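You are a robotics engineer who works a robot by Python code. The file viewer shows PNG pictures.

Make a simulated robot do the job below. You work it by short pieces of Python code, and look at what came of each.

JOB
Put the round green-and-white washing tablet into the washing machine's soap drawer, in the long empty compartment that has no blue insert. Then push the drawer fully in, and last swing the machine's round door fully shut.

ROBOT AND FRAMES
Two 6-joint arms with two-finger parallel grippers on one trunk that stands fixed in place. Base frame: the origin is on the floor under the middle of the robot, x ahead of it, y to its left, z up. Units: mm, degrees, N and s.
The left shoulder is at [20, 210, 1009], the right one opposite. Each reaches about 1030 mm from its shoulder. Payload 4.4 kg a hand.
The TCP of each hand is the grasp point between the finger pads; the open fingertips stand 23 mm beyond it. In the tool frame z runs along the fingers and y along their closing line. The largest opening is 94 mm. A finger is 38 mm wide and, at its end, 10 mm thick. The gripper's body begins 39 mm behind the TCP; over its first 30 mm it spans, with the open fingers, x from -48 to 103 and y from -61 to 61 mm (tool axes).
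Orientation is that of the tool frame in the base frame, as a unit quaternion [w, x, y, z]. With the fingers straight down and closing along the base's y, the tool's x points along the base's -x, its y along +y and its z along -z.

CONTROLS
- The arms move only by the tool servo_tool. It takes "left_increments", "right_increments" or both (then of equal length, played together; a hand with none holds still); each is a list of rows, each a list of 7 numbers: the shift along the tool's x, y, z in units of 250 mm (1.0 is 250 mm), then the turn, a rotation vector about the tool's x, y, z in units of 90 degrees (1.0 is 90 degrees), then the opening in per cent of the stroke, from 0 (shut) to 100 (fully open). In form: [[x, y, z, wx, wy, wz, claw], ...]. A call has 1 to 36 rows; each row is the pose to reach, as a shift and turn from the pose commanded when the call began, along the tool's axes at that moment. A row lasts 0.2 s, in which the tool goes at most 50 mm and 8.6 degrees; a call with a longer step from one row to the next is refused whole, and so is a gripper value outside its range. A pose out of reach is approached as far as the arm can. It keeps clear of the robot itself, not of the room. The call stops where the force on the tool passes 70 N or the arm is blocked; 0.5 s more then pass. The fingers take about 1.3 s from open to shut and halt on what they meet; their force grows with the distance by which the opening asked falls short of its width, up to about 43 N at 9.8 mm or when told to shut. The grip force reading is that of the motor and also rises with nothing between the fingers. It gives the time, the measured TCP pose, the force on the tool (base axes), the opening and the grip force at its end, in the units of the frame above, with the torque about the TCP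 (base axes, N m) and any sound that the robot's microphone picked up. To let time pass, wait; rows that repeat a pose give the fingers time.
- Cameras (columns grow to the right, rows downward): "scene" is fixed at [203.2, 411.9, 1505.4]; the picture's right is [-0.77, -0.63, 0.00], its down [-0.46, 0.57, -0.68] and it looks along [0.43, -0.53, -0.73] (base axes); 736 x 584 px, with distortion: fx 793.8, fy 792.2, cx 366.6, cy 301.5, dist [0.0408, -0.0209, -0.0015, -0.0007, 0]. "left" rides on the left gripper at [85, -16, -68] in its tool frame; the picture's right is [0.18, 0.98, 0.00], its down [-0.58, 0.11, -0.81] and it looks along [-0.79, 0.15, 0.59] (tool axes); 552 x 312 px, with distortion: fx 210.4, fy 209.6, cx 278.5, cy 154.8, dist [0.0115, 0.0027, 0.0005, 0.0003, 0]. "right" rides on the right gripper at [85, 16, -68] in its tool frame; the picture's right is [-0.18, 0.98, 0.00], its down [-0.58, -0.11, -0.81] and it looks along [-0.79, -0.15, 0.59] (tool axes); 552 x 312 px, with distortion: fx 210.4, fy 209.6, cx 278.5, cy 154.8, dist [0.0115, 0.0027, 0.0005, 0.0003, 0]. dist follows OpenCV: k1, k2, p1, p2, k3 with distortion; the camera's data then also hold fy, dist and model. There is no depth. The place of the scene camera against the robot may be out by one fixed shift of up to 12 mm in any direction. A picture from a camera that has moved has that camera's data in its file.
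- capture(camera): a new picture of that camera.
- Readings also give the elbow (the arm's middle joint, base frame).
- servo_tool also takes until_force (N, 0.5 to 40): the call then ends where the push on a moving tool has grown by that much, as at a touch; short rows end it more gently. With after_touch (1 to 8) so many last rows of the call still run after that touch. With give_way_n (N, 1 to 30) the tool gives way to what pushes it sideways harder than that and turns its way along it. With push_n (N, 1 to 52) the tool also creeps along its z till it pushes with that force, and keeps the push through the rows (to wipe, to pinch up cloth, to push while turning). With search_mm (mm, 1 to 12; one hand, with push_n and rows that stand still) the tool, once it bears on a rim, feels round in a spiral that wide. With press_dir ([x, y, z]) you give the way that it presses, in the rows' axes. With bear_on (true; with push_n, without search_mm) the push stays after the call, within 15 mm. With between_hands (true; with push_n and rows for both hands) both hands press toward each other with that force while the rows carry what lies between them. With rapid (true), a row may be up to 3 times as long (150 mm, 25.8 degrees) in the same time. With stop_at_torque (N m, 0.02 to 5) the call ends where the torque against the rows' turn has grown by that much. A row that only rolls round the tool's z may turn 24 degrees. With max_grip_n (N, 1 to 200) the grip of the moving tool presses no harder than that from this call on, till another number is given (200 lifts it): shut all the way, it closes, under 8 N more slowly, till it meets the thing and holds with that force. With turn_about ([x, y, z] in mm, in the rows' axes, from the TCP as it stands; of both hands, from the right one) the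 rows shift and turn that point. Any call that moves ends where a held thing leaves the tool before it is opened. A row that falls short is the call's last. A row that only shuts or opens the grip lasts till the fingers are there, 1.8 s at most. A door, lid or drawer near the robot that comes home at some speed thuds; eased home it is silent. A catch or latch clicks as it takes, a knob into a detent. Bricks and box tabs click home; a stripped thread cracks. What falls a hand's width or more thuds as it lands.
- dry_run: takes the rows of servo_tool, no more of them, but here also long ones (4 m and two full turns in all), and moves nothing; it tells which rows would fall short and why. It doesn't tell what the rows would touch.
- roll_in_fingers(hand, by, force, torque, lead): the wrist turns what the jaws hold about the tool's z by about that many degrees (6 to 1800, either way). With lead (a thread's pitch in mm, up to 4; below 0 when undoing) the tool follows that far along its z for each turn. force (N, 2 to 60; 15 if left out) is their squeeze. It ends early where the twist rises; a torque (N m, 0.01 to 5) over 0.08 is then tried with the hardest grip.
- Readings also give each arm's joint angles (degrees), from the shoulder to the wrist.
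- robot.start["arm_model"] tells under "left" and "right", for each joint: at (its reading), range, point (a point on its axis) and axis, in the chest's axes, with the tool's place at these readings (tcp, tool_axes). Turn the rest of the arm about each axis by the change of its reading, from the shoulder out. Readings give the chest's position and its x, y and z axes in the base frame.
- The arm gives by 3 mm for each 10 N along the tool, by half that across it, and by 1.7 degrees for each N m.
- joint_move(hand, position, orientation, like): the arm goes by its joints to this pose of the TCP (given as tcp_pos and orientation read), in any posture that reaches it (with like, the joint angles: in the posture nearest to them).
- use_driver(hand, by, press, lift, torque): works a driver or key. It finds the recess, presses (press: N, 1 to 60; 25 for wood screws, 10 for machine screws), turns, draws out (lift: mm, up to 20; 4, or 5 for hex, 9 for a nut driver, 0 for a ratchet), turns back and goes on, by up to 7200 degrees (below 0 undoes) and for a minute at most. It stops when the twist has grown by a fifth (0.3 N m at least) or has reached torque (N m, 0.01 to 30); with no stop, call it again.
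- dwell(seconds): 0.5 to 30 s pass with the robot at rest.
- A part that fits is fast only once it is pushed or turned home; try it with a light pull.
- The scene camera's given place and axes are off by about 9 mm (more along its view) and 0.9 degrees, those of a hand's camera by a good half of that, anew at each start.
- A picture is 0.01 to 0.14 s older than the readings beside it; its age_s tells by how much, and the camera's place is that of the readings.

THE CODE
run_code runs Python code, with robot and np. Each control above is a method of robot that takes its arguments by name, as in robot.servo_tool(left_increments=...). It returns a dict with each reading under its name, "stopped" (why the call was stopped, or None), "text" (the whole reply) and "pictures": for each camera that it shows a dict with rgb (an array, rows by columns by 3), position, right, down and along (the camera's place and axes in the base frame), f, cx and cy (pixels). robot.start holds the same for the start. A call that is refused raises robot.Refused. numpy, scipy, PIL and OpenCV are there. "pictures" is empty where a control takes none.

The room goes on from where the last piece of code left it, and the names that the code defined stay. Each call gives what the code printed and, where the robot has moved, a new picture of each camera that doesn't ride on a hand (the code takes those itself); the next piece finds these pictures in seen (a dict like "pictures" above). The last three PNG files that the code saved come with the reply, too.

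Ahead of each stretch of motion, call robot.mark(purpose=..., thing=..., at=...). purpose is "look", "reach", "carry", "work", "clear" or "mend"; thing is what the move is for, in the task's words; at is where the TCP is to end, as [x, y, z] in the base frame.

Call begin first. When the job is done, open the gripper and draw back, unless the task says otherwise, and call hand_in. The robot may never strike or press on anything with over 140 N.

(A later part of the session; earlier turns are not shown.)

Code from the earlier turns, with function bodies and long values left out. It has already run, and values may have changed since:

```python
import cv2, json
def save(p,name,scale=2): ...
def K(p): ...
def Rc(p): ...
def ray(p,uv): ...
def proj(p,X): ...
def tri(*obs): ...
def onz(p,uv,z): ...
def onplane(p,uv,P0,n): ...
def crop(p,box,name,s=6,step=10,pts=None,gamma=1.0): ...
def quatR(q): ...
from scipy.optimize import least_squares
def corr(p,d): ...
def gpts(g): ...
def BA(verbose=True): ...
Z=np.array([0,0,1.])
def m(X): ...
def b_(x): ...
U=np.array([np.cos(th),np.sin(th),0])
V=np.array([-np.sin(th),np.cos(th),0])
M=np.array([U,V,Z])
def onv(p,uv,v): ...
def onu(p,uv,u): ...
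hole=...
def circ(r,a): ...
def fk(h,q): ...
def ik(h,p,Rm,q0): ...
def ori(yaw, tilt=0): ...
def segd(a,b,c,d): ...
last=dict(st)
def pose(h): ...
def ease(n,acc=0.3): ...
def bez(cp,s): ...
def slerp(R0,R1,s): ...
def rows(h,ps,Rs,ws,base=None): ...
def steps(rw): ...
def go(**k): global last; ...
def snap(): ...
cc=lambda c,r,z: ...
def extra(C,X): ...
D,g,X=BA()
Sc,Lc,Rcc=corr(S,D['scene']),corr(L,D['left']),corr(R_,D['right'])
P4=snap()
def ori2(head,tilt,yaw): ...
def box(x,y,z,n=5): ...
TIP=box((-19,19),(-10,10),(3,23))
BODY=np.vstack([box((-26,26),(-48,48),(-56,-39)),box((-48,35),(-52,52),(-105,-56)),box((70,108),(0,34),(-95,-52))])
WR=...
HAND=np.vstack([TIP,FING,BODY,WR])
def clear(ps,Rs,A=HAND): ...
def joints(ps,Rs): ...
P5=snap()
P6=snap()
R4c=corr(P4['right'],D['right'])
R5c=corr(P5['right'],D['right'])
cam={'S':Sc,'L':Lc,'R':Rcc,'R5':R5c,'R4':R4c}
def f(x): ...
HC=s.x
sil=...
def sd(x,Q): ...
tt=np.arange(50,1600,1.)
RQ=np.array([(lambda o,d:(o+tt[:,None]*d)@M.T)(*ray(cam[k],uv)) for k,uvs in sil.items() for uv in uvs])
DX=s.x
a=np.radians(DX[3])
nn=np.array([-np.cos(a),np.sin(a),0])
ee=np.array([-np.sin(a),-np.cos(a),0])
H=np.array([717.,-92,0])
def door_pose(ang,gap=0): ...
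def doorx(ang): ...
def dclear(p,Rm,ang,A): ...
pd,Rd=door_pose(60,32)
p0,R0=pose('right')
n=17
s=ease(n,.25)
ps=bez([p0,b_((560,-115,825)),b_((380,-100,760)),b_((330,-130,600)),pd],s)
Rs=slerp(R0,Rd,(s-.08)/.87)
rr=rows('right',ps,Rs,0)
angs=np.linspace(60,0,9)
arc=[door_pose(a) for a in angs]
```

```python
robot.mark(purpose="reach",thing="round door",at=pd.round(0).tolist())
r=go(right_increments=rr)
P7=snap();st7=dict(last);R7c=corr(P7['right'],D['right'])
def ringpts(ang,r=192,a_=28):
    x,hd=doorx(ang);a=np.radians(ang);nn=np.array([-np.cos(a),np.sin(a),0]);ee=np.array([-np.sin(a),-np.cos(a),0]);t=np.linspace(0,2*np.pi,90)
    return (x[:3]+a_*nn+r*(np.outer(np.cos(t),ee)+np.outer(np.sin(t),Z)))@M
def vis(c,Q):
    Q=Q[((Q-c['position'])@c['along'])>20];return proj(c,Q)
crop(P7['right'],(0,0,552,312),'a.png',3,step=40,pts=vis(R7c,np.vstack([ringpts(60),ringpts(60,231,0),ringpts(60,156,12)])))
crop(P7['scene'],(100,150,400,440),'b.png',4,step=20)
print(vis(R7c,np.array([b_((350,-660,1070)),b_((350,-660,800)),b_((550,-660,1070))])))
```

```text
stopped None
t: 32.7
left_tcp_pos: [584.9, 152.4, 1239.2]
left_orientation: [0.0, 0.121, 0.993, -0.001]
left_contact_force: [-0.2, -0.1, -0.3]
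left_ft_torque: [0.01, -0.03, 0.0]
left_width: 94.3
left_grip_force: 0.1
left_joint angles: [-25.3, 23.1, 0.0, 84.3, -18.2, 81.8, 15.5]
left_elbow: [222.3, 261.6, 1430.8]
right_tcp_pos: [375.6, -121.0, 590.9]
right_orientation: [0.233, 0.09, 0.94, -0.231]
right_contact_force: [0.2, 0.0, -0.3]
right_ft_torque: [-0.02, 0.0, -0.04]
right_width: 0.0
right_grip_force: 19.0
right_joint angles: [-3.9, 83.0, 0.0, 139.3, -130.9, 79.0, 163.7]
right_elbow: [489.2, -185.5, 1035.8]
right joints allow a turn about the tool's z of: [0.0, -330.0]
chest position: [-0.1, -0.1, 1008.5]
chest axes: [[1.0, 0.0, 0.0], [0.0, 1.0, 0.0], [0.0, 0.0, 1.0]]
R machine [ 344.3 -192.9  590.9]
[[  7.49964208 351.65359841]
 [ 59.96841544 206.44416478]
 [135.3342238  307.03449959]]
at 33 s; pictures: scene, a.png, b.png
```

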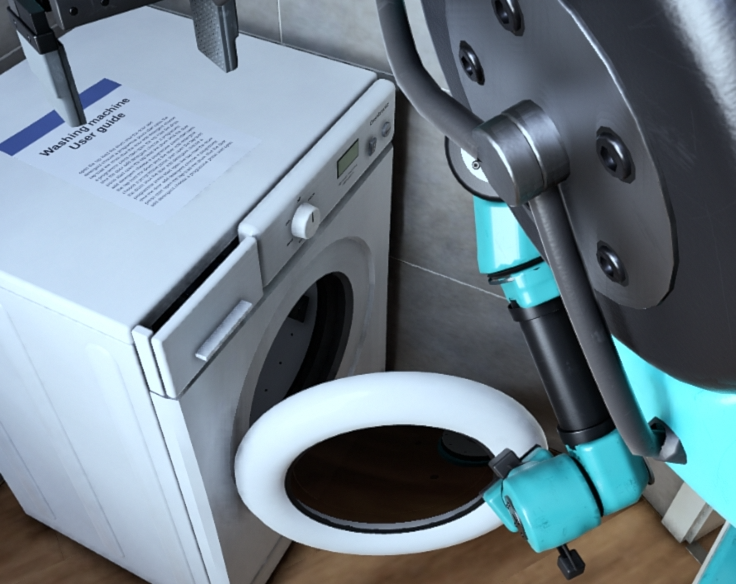

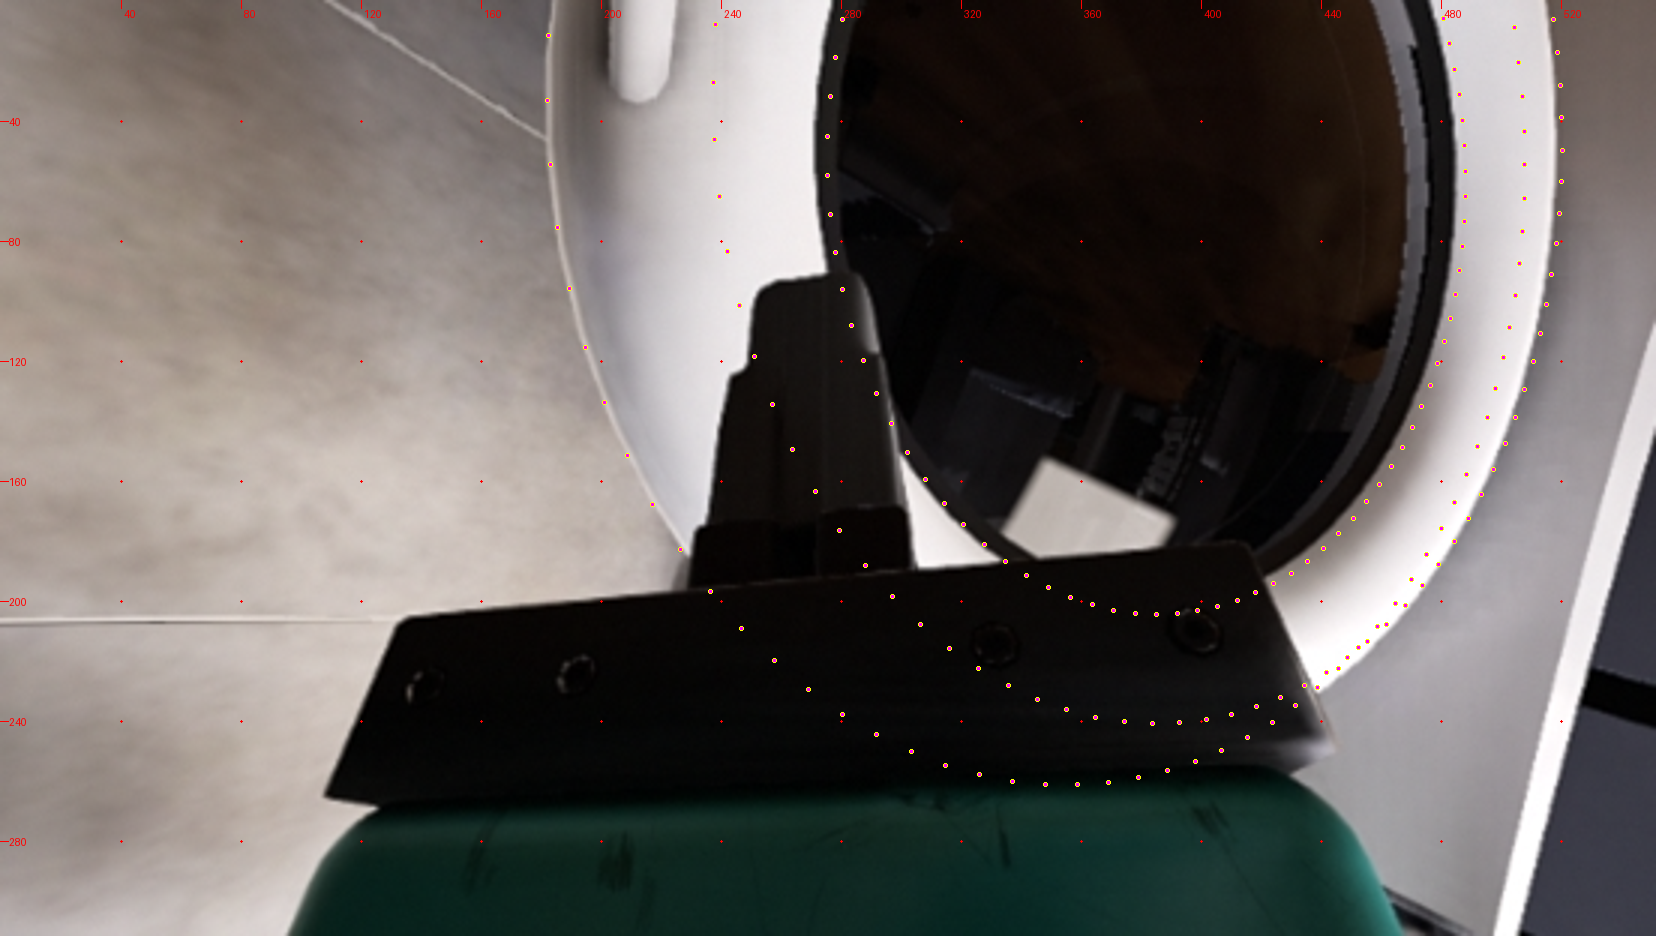

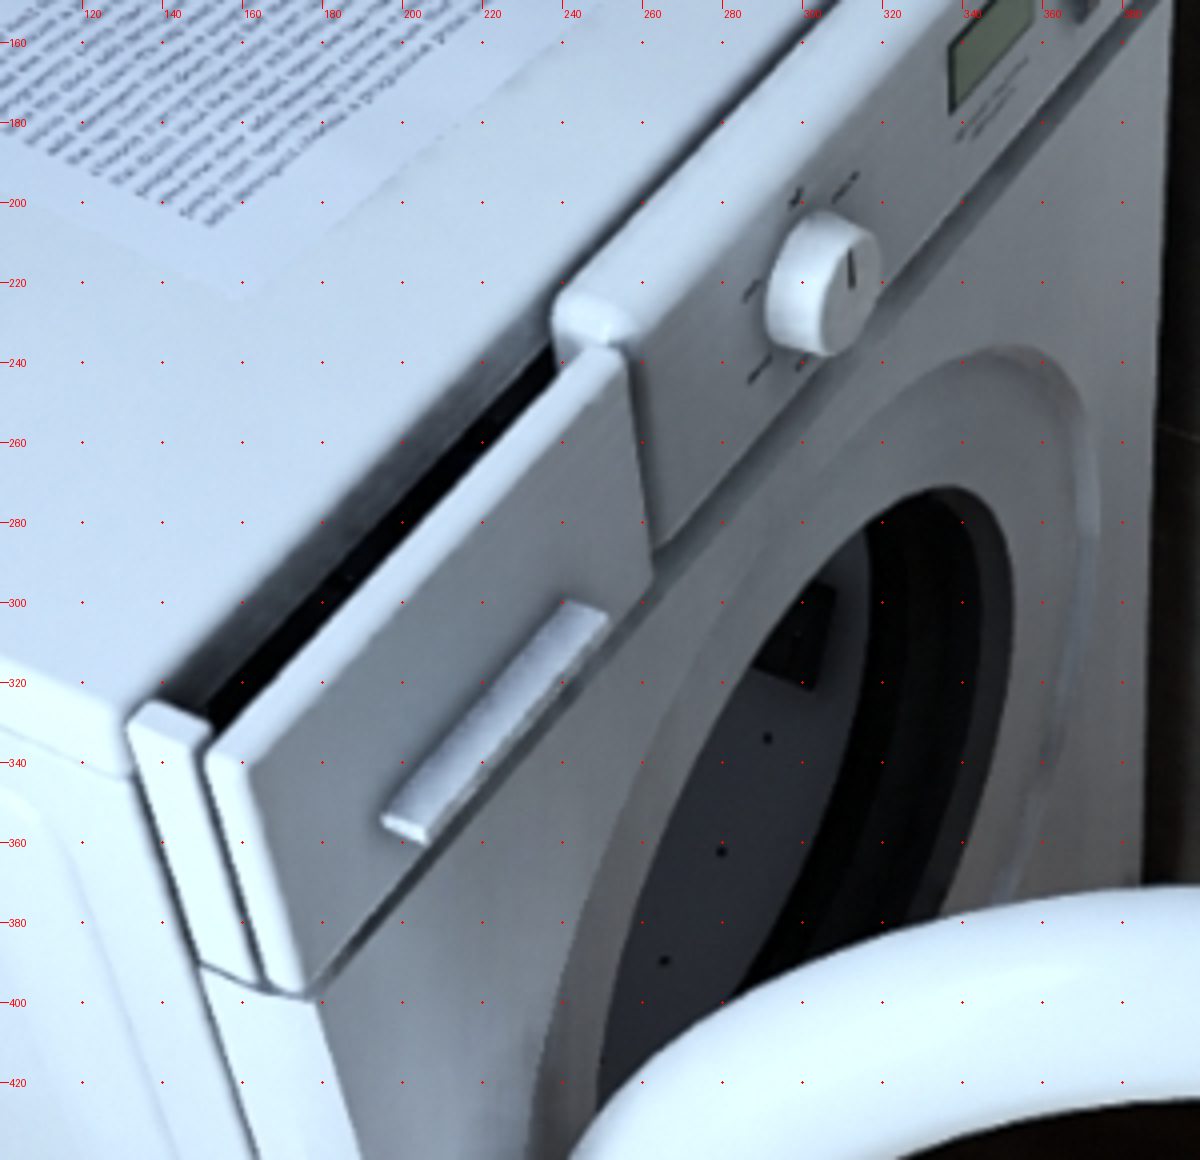

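```python
def door_pose(ang,gap=0):
    a=np.radians(ang);nn=np.array([-np.cos(a),np.sin(a),0]);ee=np.array([-np.sin(a),-np.cos(a),0])
    f_=np.clip(1-ang/60,0,1)
    Rm=ori2(-62+25*f_,38+5*f_**2,-22+22*f_)
    c=b_(H+367*ee+(36+gap)*nn+[0,0,586]);nb=b_(nn)
    off=Rm@np.array([-17,0,22.]);off=off-nb*(off@nb)-nb*((TIP@Rm.T)@(-nb)).max()
    return c-off,Rm
dl=np.array([4,7,8,8,8,9,11,14,17]+[20]*11+[19,17,15,13,10,8,5]);l=np.cumsum(dl);l=l*(32+np.radians(55)*370)/l[-1]
arc=[door_pose(60,32-x) if x<32 else door_pose(60-np.degrees((x-32)/370)) for x in l]
rr=rows('right',[a[0] for a in arc],[a[1] for a in arc],0,base=(pd,Rd));print(steps(rr))
d=robot.dry_run(right_increments=rr)['text'];print(d);assert 'every row is in reach' in d
robot.mark(purpose="work",thing="round door",at=door_pose(0)[0].round(0).tolist())
r=go(right_increments=rr)
print(m(arc[-1][0]))
P8=snap();st8=dict(last);R8c=corr(P8['right'],D['right'])
crop(P8['right'],(0,0,552,312),'a.png',3,step=40,pts=vis(R8c,np.vstack([ringpts(5),ringpts(5,231,0),ringpts(5,156,12)])))
crop(P8['scene'],(190,180,480,520),'b.png',3,step=20)
```

```text
(np.float64(20.1), np.float64(1.2))
every row is in reach
stopped None
t: 38.5
left_tcp_pos: [584.9, 152.4, 1239.2]
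left_orientation: [0.0, 0.121, 0.993, -0.001]
left_contact_force: [1.0, -0.2, -0.1]
left_ft_torque: [-0.02, -0.04, 0.04]
left_width: 94.3
left_grip_force: 0.1
left_joint angles: [-25.3, 23.2, 0.0, 84.3, -18.2, 81.8, 15.5]
left_elbow: [216.1, 263.6, 1430.3]
right_tcp_pos: [697.4, -316.0, 591.8]
right_orientation: [0.306, -0.076, 0.928, -0.197]
right_contact_force: [-0.9, -0.3, -0.2]
right_ft_torque: [-0.01, 0.0, 0.02]
right_width: 0.0
right_grip_force: 19.4
right_joint angles: [20.4, 72.4, 0.0, 98.7, -154.7, 46.3, 116.1]
right_elbow: [449.6, -396.3, 1050.9]
right joints allow a turn about the tool's z of: [50.0, -290.0]
chest position: [-0.1, -0.1, 1008.5]
chest axes: [[1.0, 0.0, 0.0], [0.0, 1.0, 0.0], [0.0, 0.0, 1.0]]
R machine [ 621.2 -447.6  591.8]
[ 620.5 -446.6  593.2]
at 39 s; pictures: scene, a.png, b.png
```

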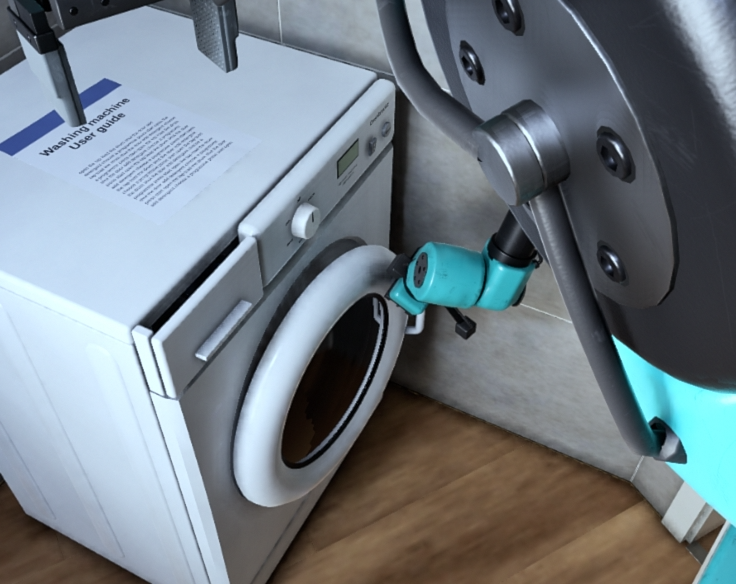

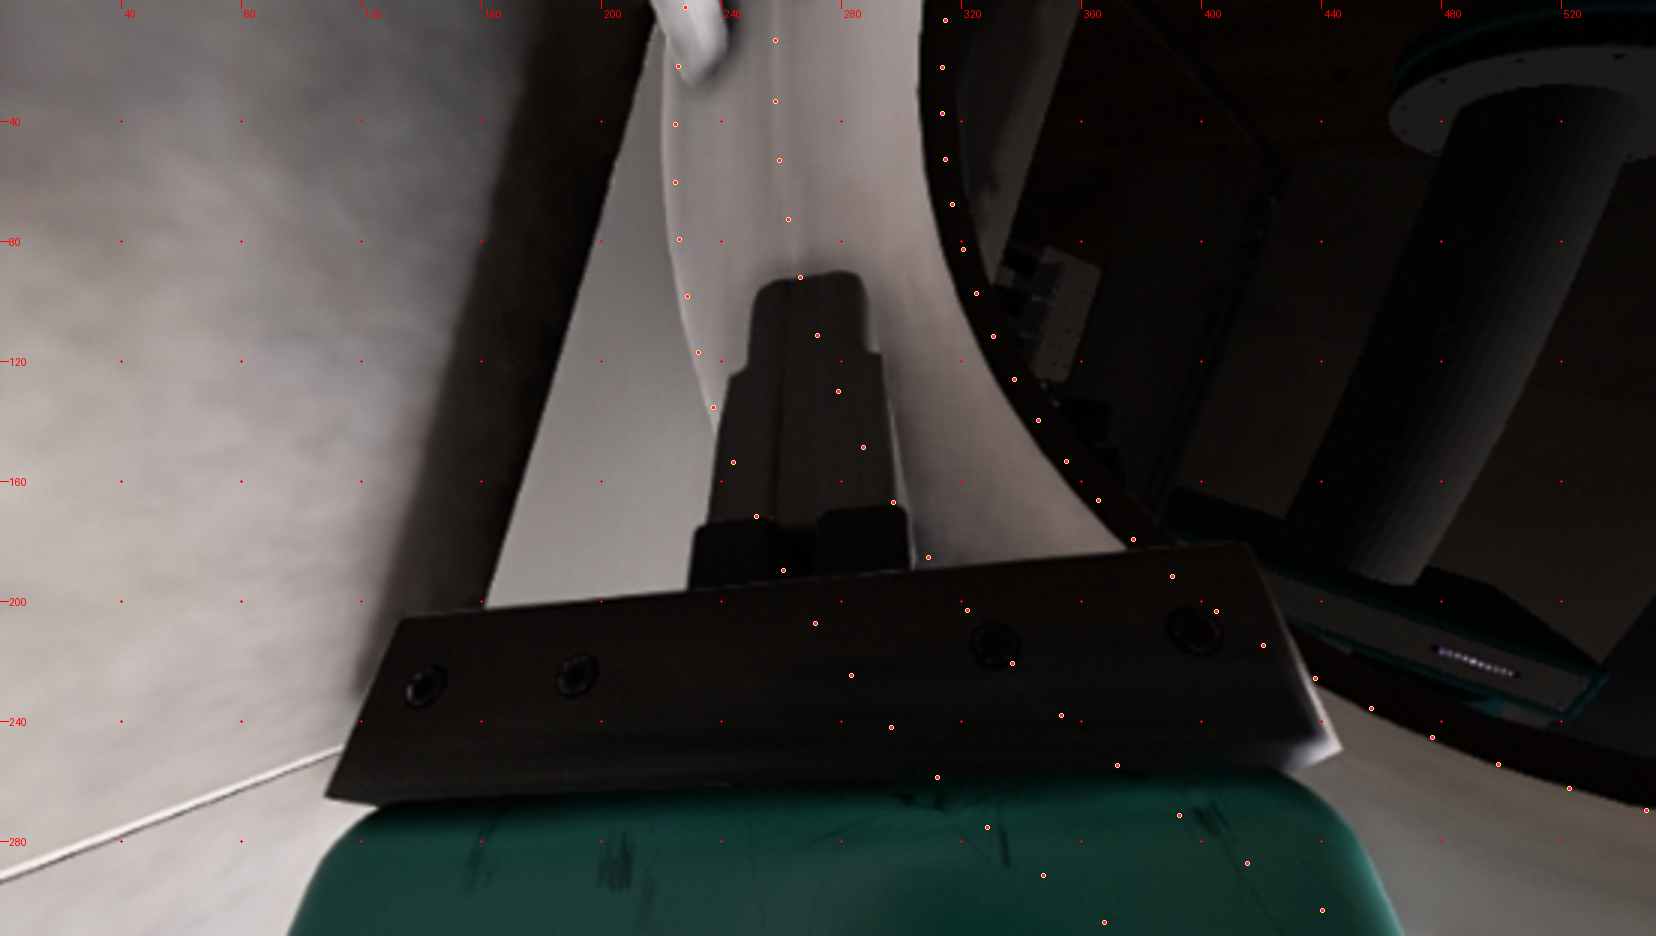

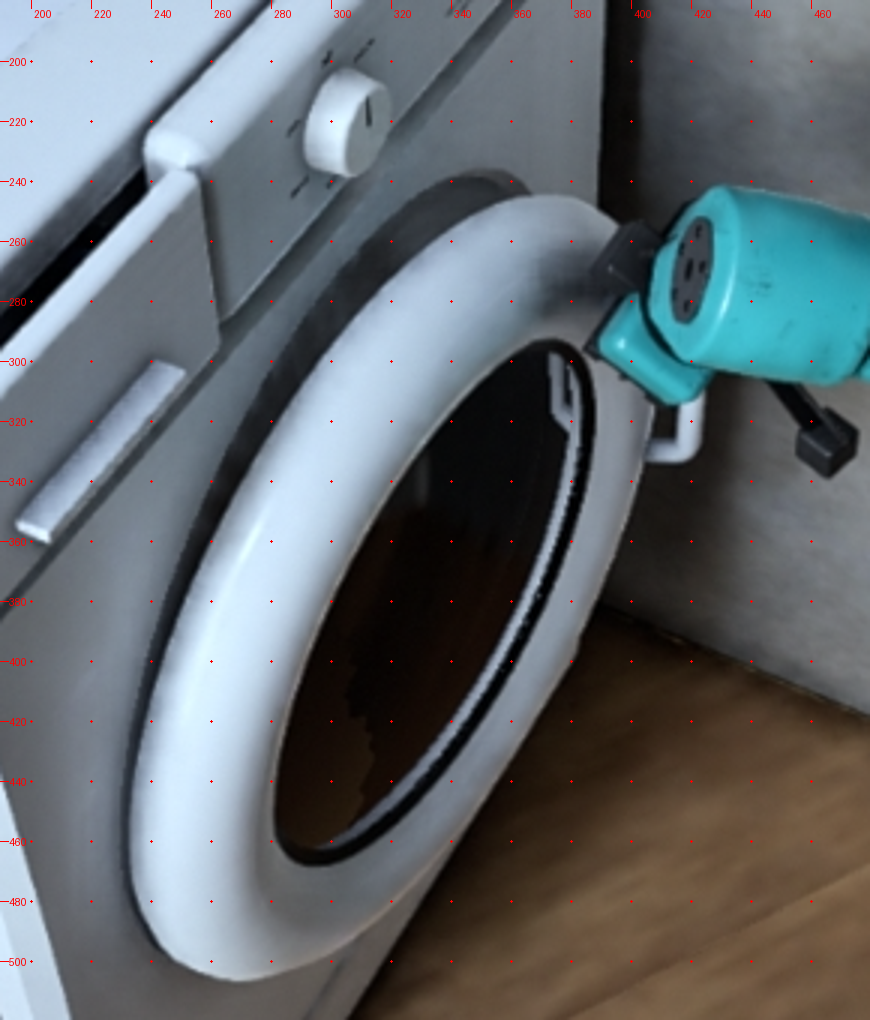

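```python
p0,R0=pose('right')
robot.mark(purpose="work",thing="round door",at=b_((658,-454,592)).round(0).tolist())
ds=[10,20,28,32,36,40,43,46,49,52,55,58,61]
ps=[p0+U*d_-V*min(6,d_*.2) for d_ in ds]
r=go(right_increments=rows('right',ps,[R0]*len(ps),0),until_force=36)
P9=snap();st9=dict(last);R9c=corr(P9['right'],D['right'])
crop(P9['right'],(0,0,552,312),'a.png',2,step=40)
crop(P9['scene'],(190,180,480,520),'b.png',3,step=20)
```

```text
stopped stopped in row 9 (right hand): the force on the tool changed by as much as was asked; the commanded pose now lies on the row's line, as far along as the tool got
t: 41.3
left_tcp_pos: [585.0, 154.0, 1239.5]
left_orientation: [0.0, 0.121, 0.993, -0.001]
left_contact_force: [0.5, -0.1, -1.0]
left_ft_torque: [0.02, 0.0, -0.04]
left_width: 94.3
left_grip_force: 0.0
left_joint angles: [-25.2, 23.1, 0.0, 84.3, -18.2, 81.8, 15.3]
left_elbow: [221.1, 260.9, 1432.5]
right_tcp_pos: [728.1, -313.2, 593.6]
right_orientation: [0.305, -0.075, 0.929, -0.195]
right_contact_force: [-4.3, -0.4, 1.6]
right_ft_torque: [0.02, 0.01, -0.02]
right_width: 0.0
right_grip_force: 18.7
right_joint angles: [19.1, 73.5, 0.0, 93.4, -151.0, 42.6, 113.0]
right_elbow: [456.4, -381.9, 1043.9]
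right joints allow a turn about the tool's z of: [60.0, -280.0]
chest position: [-0.1, -0.0, 1008.5]
chest axes: [[1.0, 0.0009, 0.0], [-0.0009, 1.0, 0.0], [0.0, 0.0, 1.0]]
heard: click
stopped in row 9 (right hand): the force on the tool changed by as much as was asked; the commanded pose now lies on the row's line, as far along as the tool got
R machine [ 651.8 -450.9  593.6]
at 41 s; pictures: scene, a.png, b.png
```

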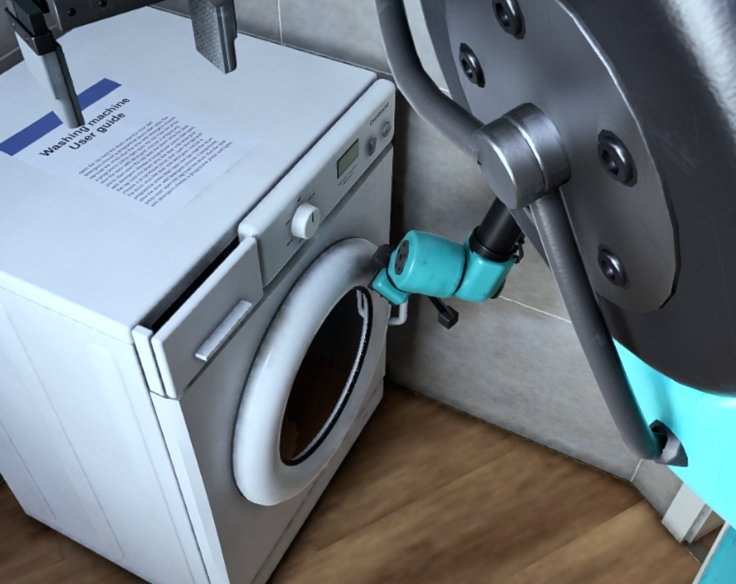

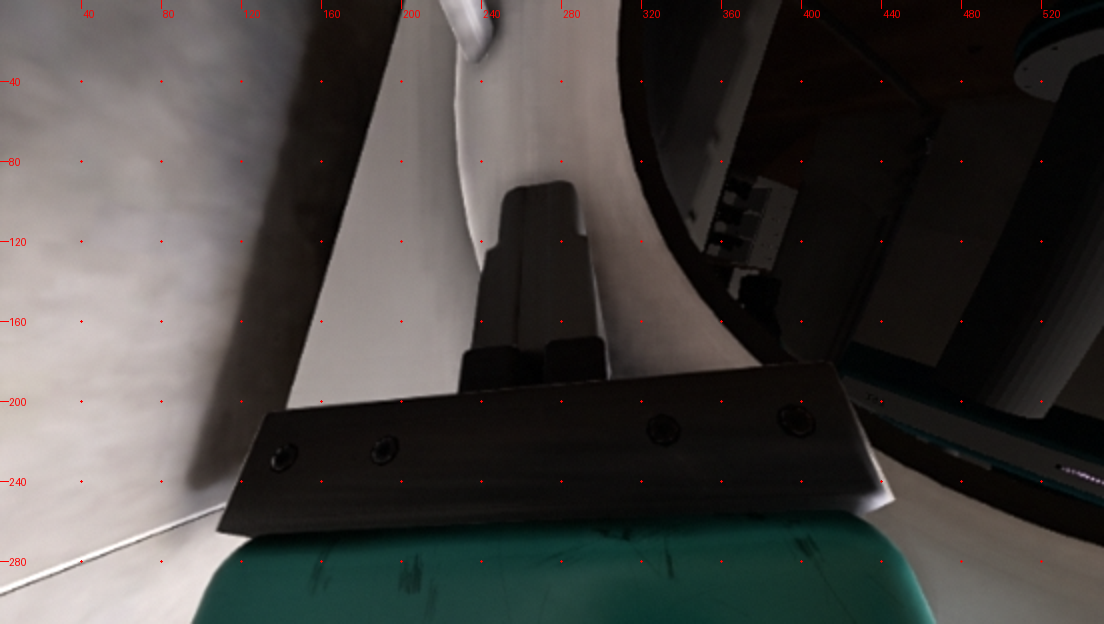

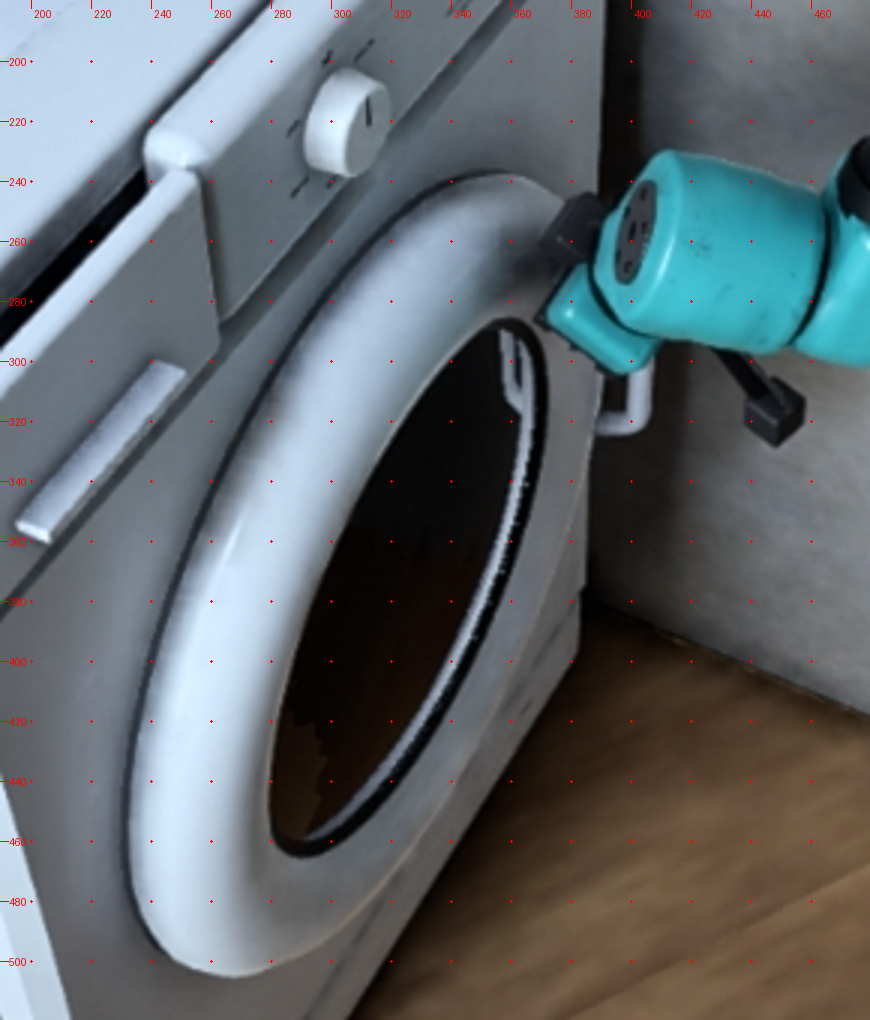

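```python
p0,R0=pose('right');pe=b_((535,-400,665))
n=10;s=ease(n,.35);ps=bez([p0,p0-U*50+V*15+Z*15,pe],s)
rr=rows('right',ps,[R0]*n,np.where(s<.2,0,100))
d=robot.dry_run(right_increments=rr)['text'];print(d);assert 'every row is in reach' in d
robot.mark(purpose="clear",thing="round door",at=pe.round(0).tolist())
r=go(right_increments=rr)
P10=snap()
crop(P10['right'],(0,0,552,312),'a.png',2,step=40)
crop(P10['scene'],(110,180,480,520),'b.png',3,step=20)
crop(P10['left'],(40,0,320,130),'c.png',4,step=20)
a_=cv2.cvtColor(P9['scene']['rgb'],cv2.COLOR_RGB2GRAY).astype(np.float32);b2=cv2.cvtColor(P10['scene']['rgb'],cv2.COLOR_RGB2GRAY).astype(np.float32)
print('door shift px',cv2.phaseCorrelate(a_[275:470,270:366].copy(),b2[275:470,270:366].copy()))
```

```text
every row is in reach
stopped None
t: 43.8
left_tcp_pos: [584.0, 153.6, 1238.4]
left_orientation: [0.0, 0.121, 0.993, -0.001]
left_contact_force: [0.9, 0.1, -0.1]
left_ft_torque: [0.03, 0.0, -0.05]
left_width: 94.3
left_grip_force: 0.2
left_joint angles: [-25.2, 23.1, 0.0, 84.4, -18.2, 81.8, 15.4]
left_elbow: [221.1, 260.9, 1432.5]
right_tcp_pos: [604.0, -289.1, 662.1]
right_orientation: [0.308, -0.074, 0.928, -0.196]
right_contact_force: [-0.5, -0.2, -0.7]
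right_ft_torque: [0.02, -0.01, 0.01]
right_width: 93.9
right_grip_force: 0.2
right_joint angles: [19.0, 62.7, 0.0, 120.2, -157.3, 57.1, 122.5]
right_elbow: [427.9, -404.7, 1128.3]
right joints allow a turn about the tool's z of: [50.0, -290.0]
chest position: [-0.1, -0.1, 1008.5]
chest axes: [[1.0, 0.0, 0.0], [0.0, 1.0, 0.0], [0.0, 0.0, 1.0]]
R machine [ 534.9 -402.8  662.1]
door shift px ((0.02212070703516389, -0.007296705288823091), 0.9470897156993549)
at 44 s; pictures: scene, a.png, b.png, c.png
```

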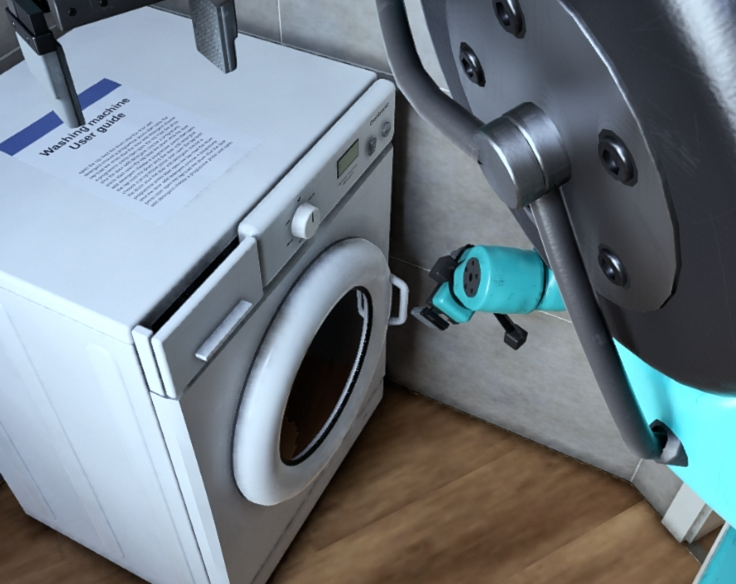

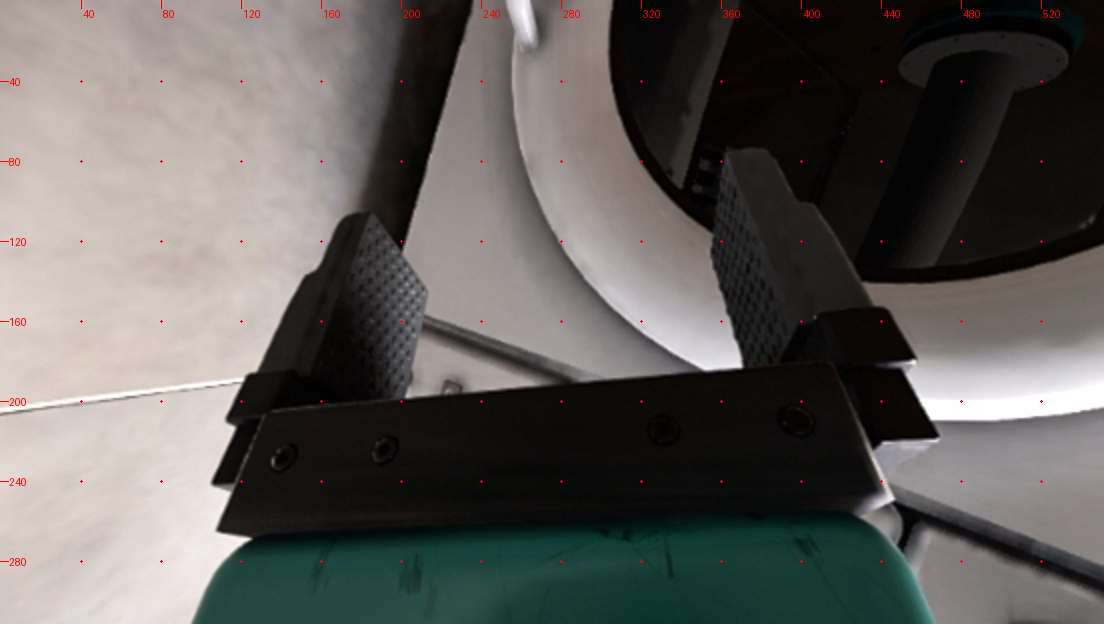

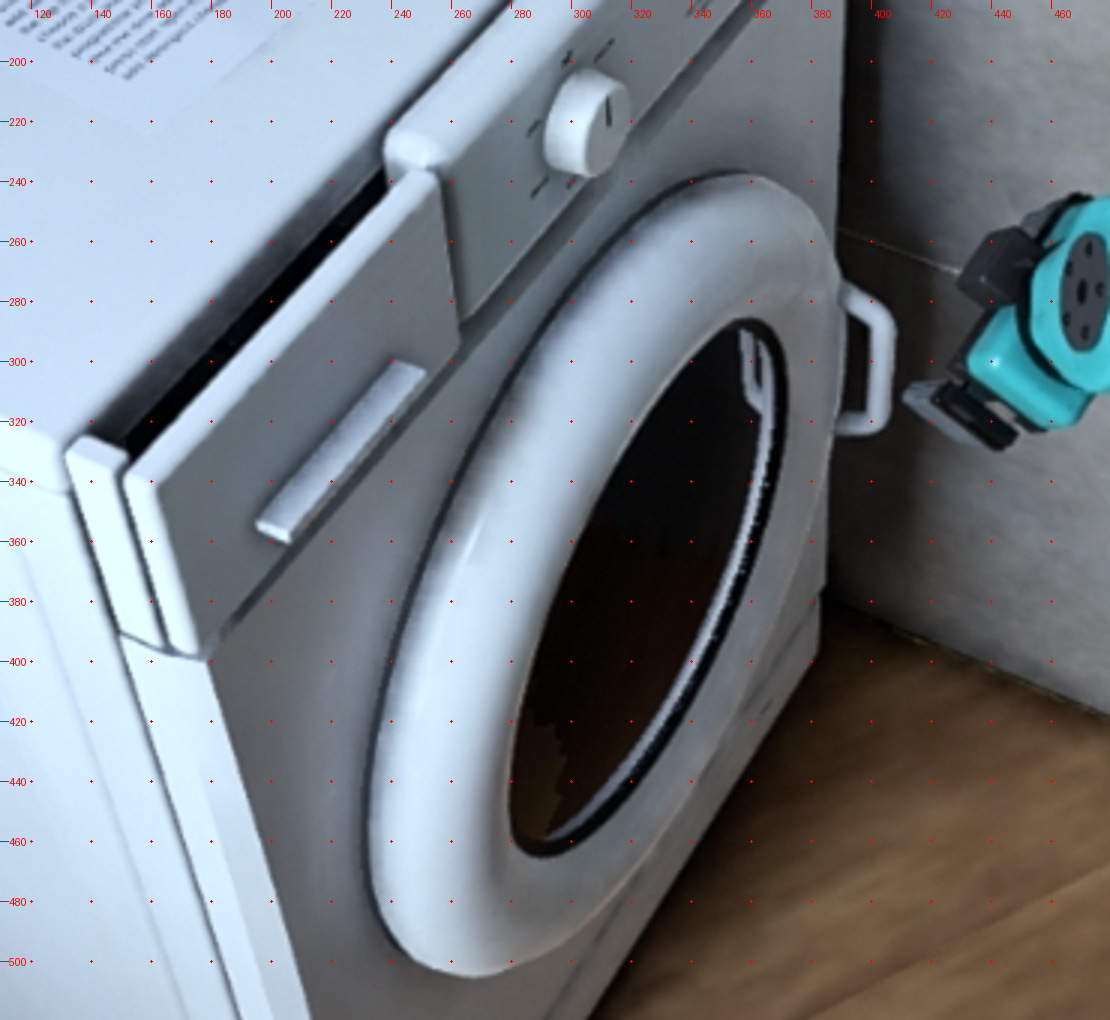

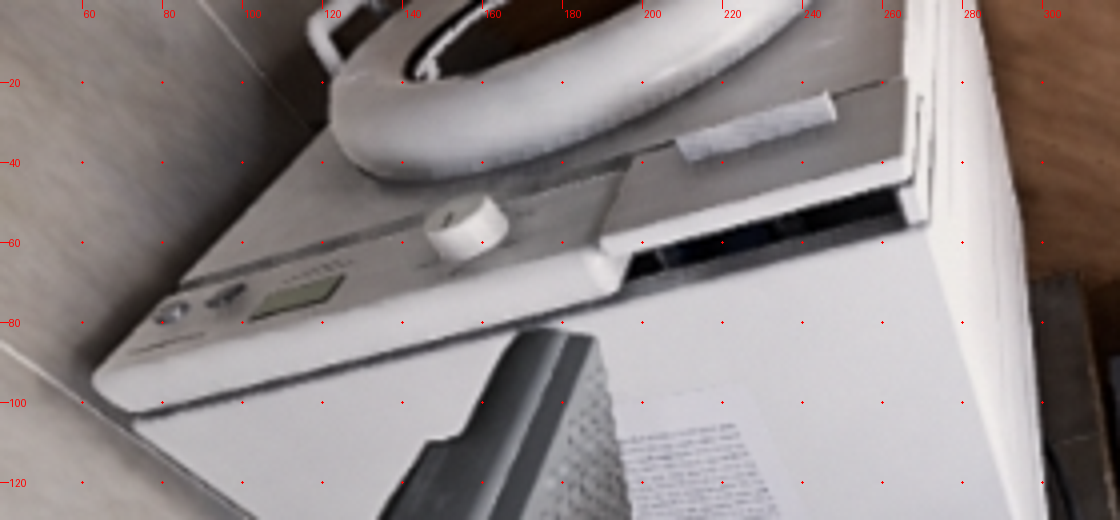

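Request:
hand_in()

```text
Handed in.
```

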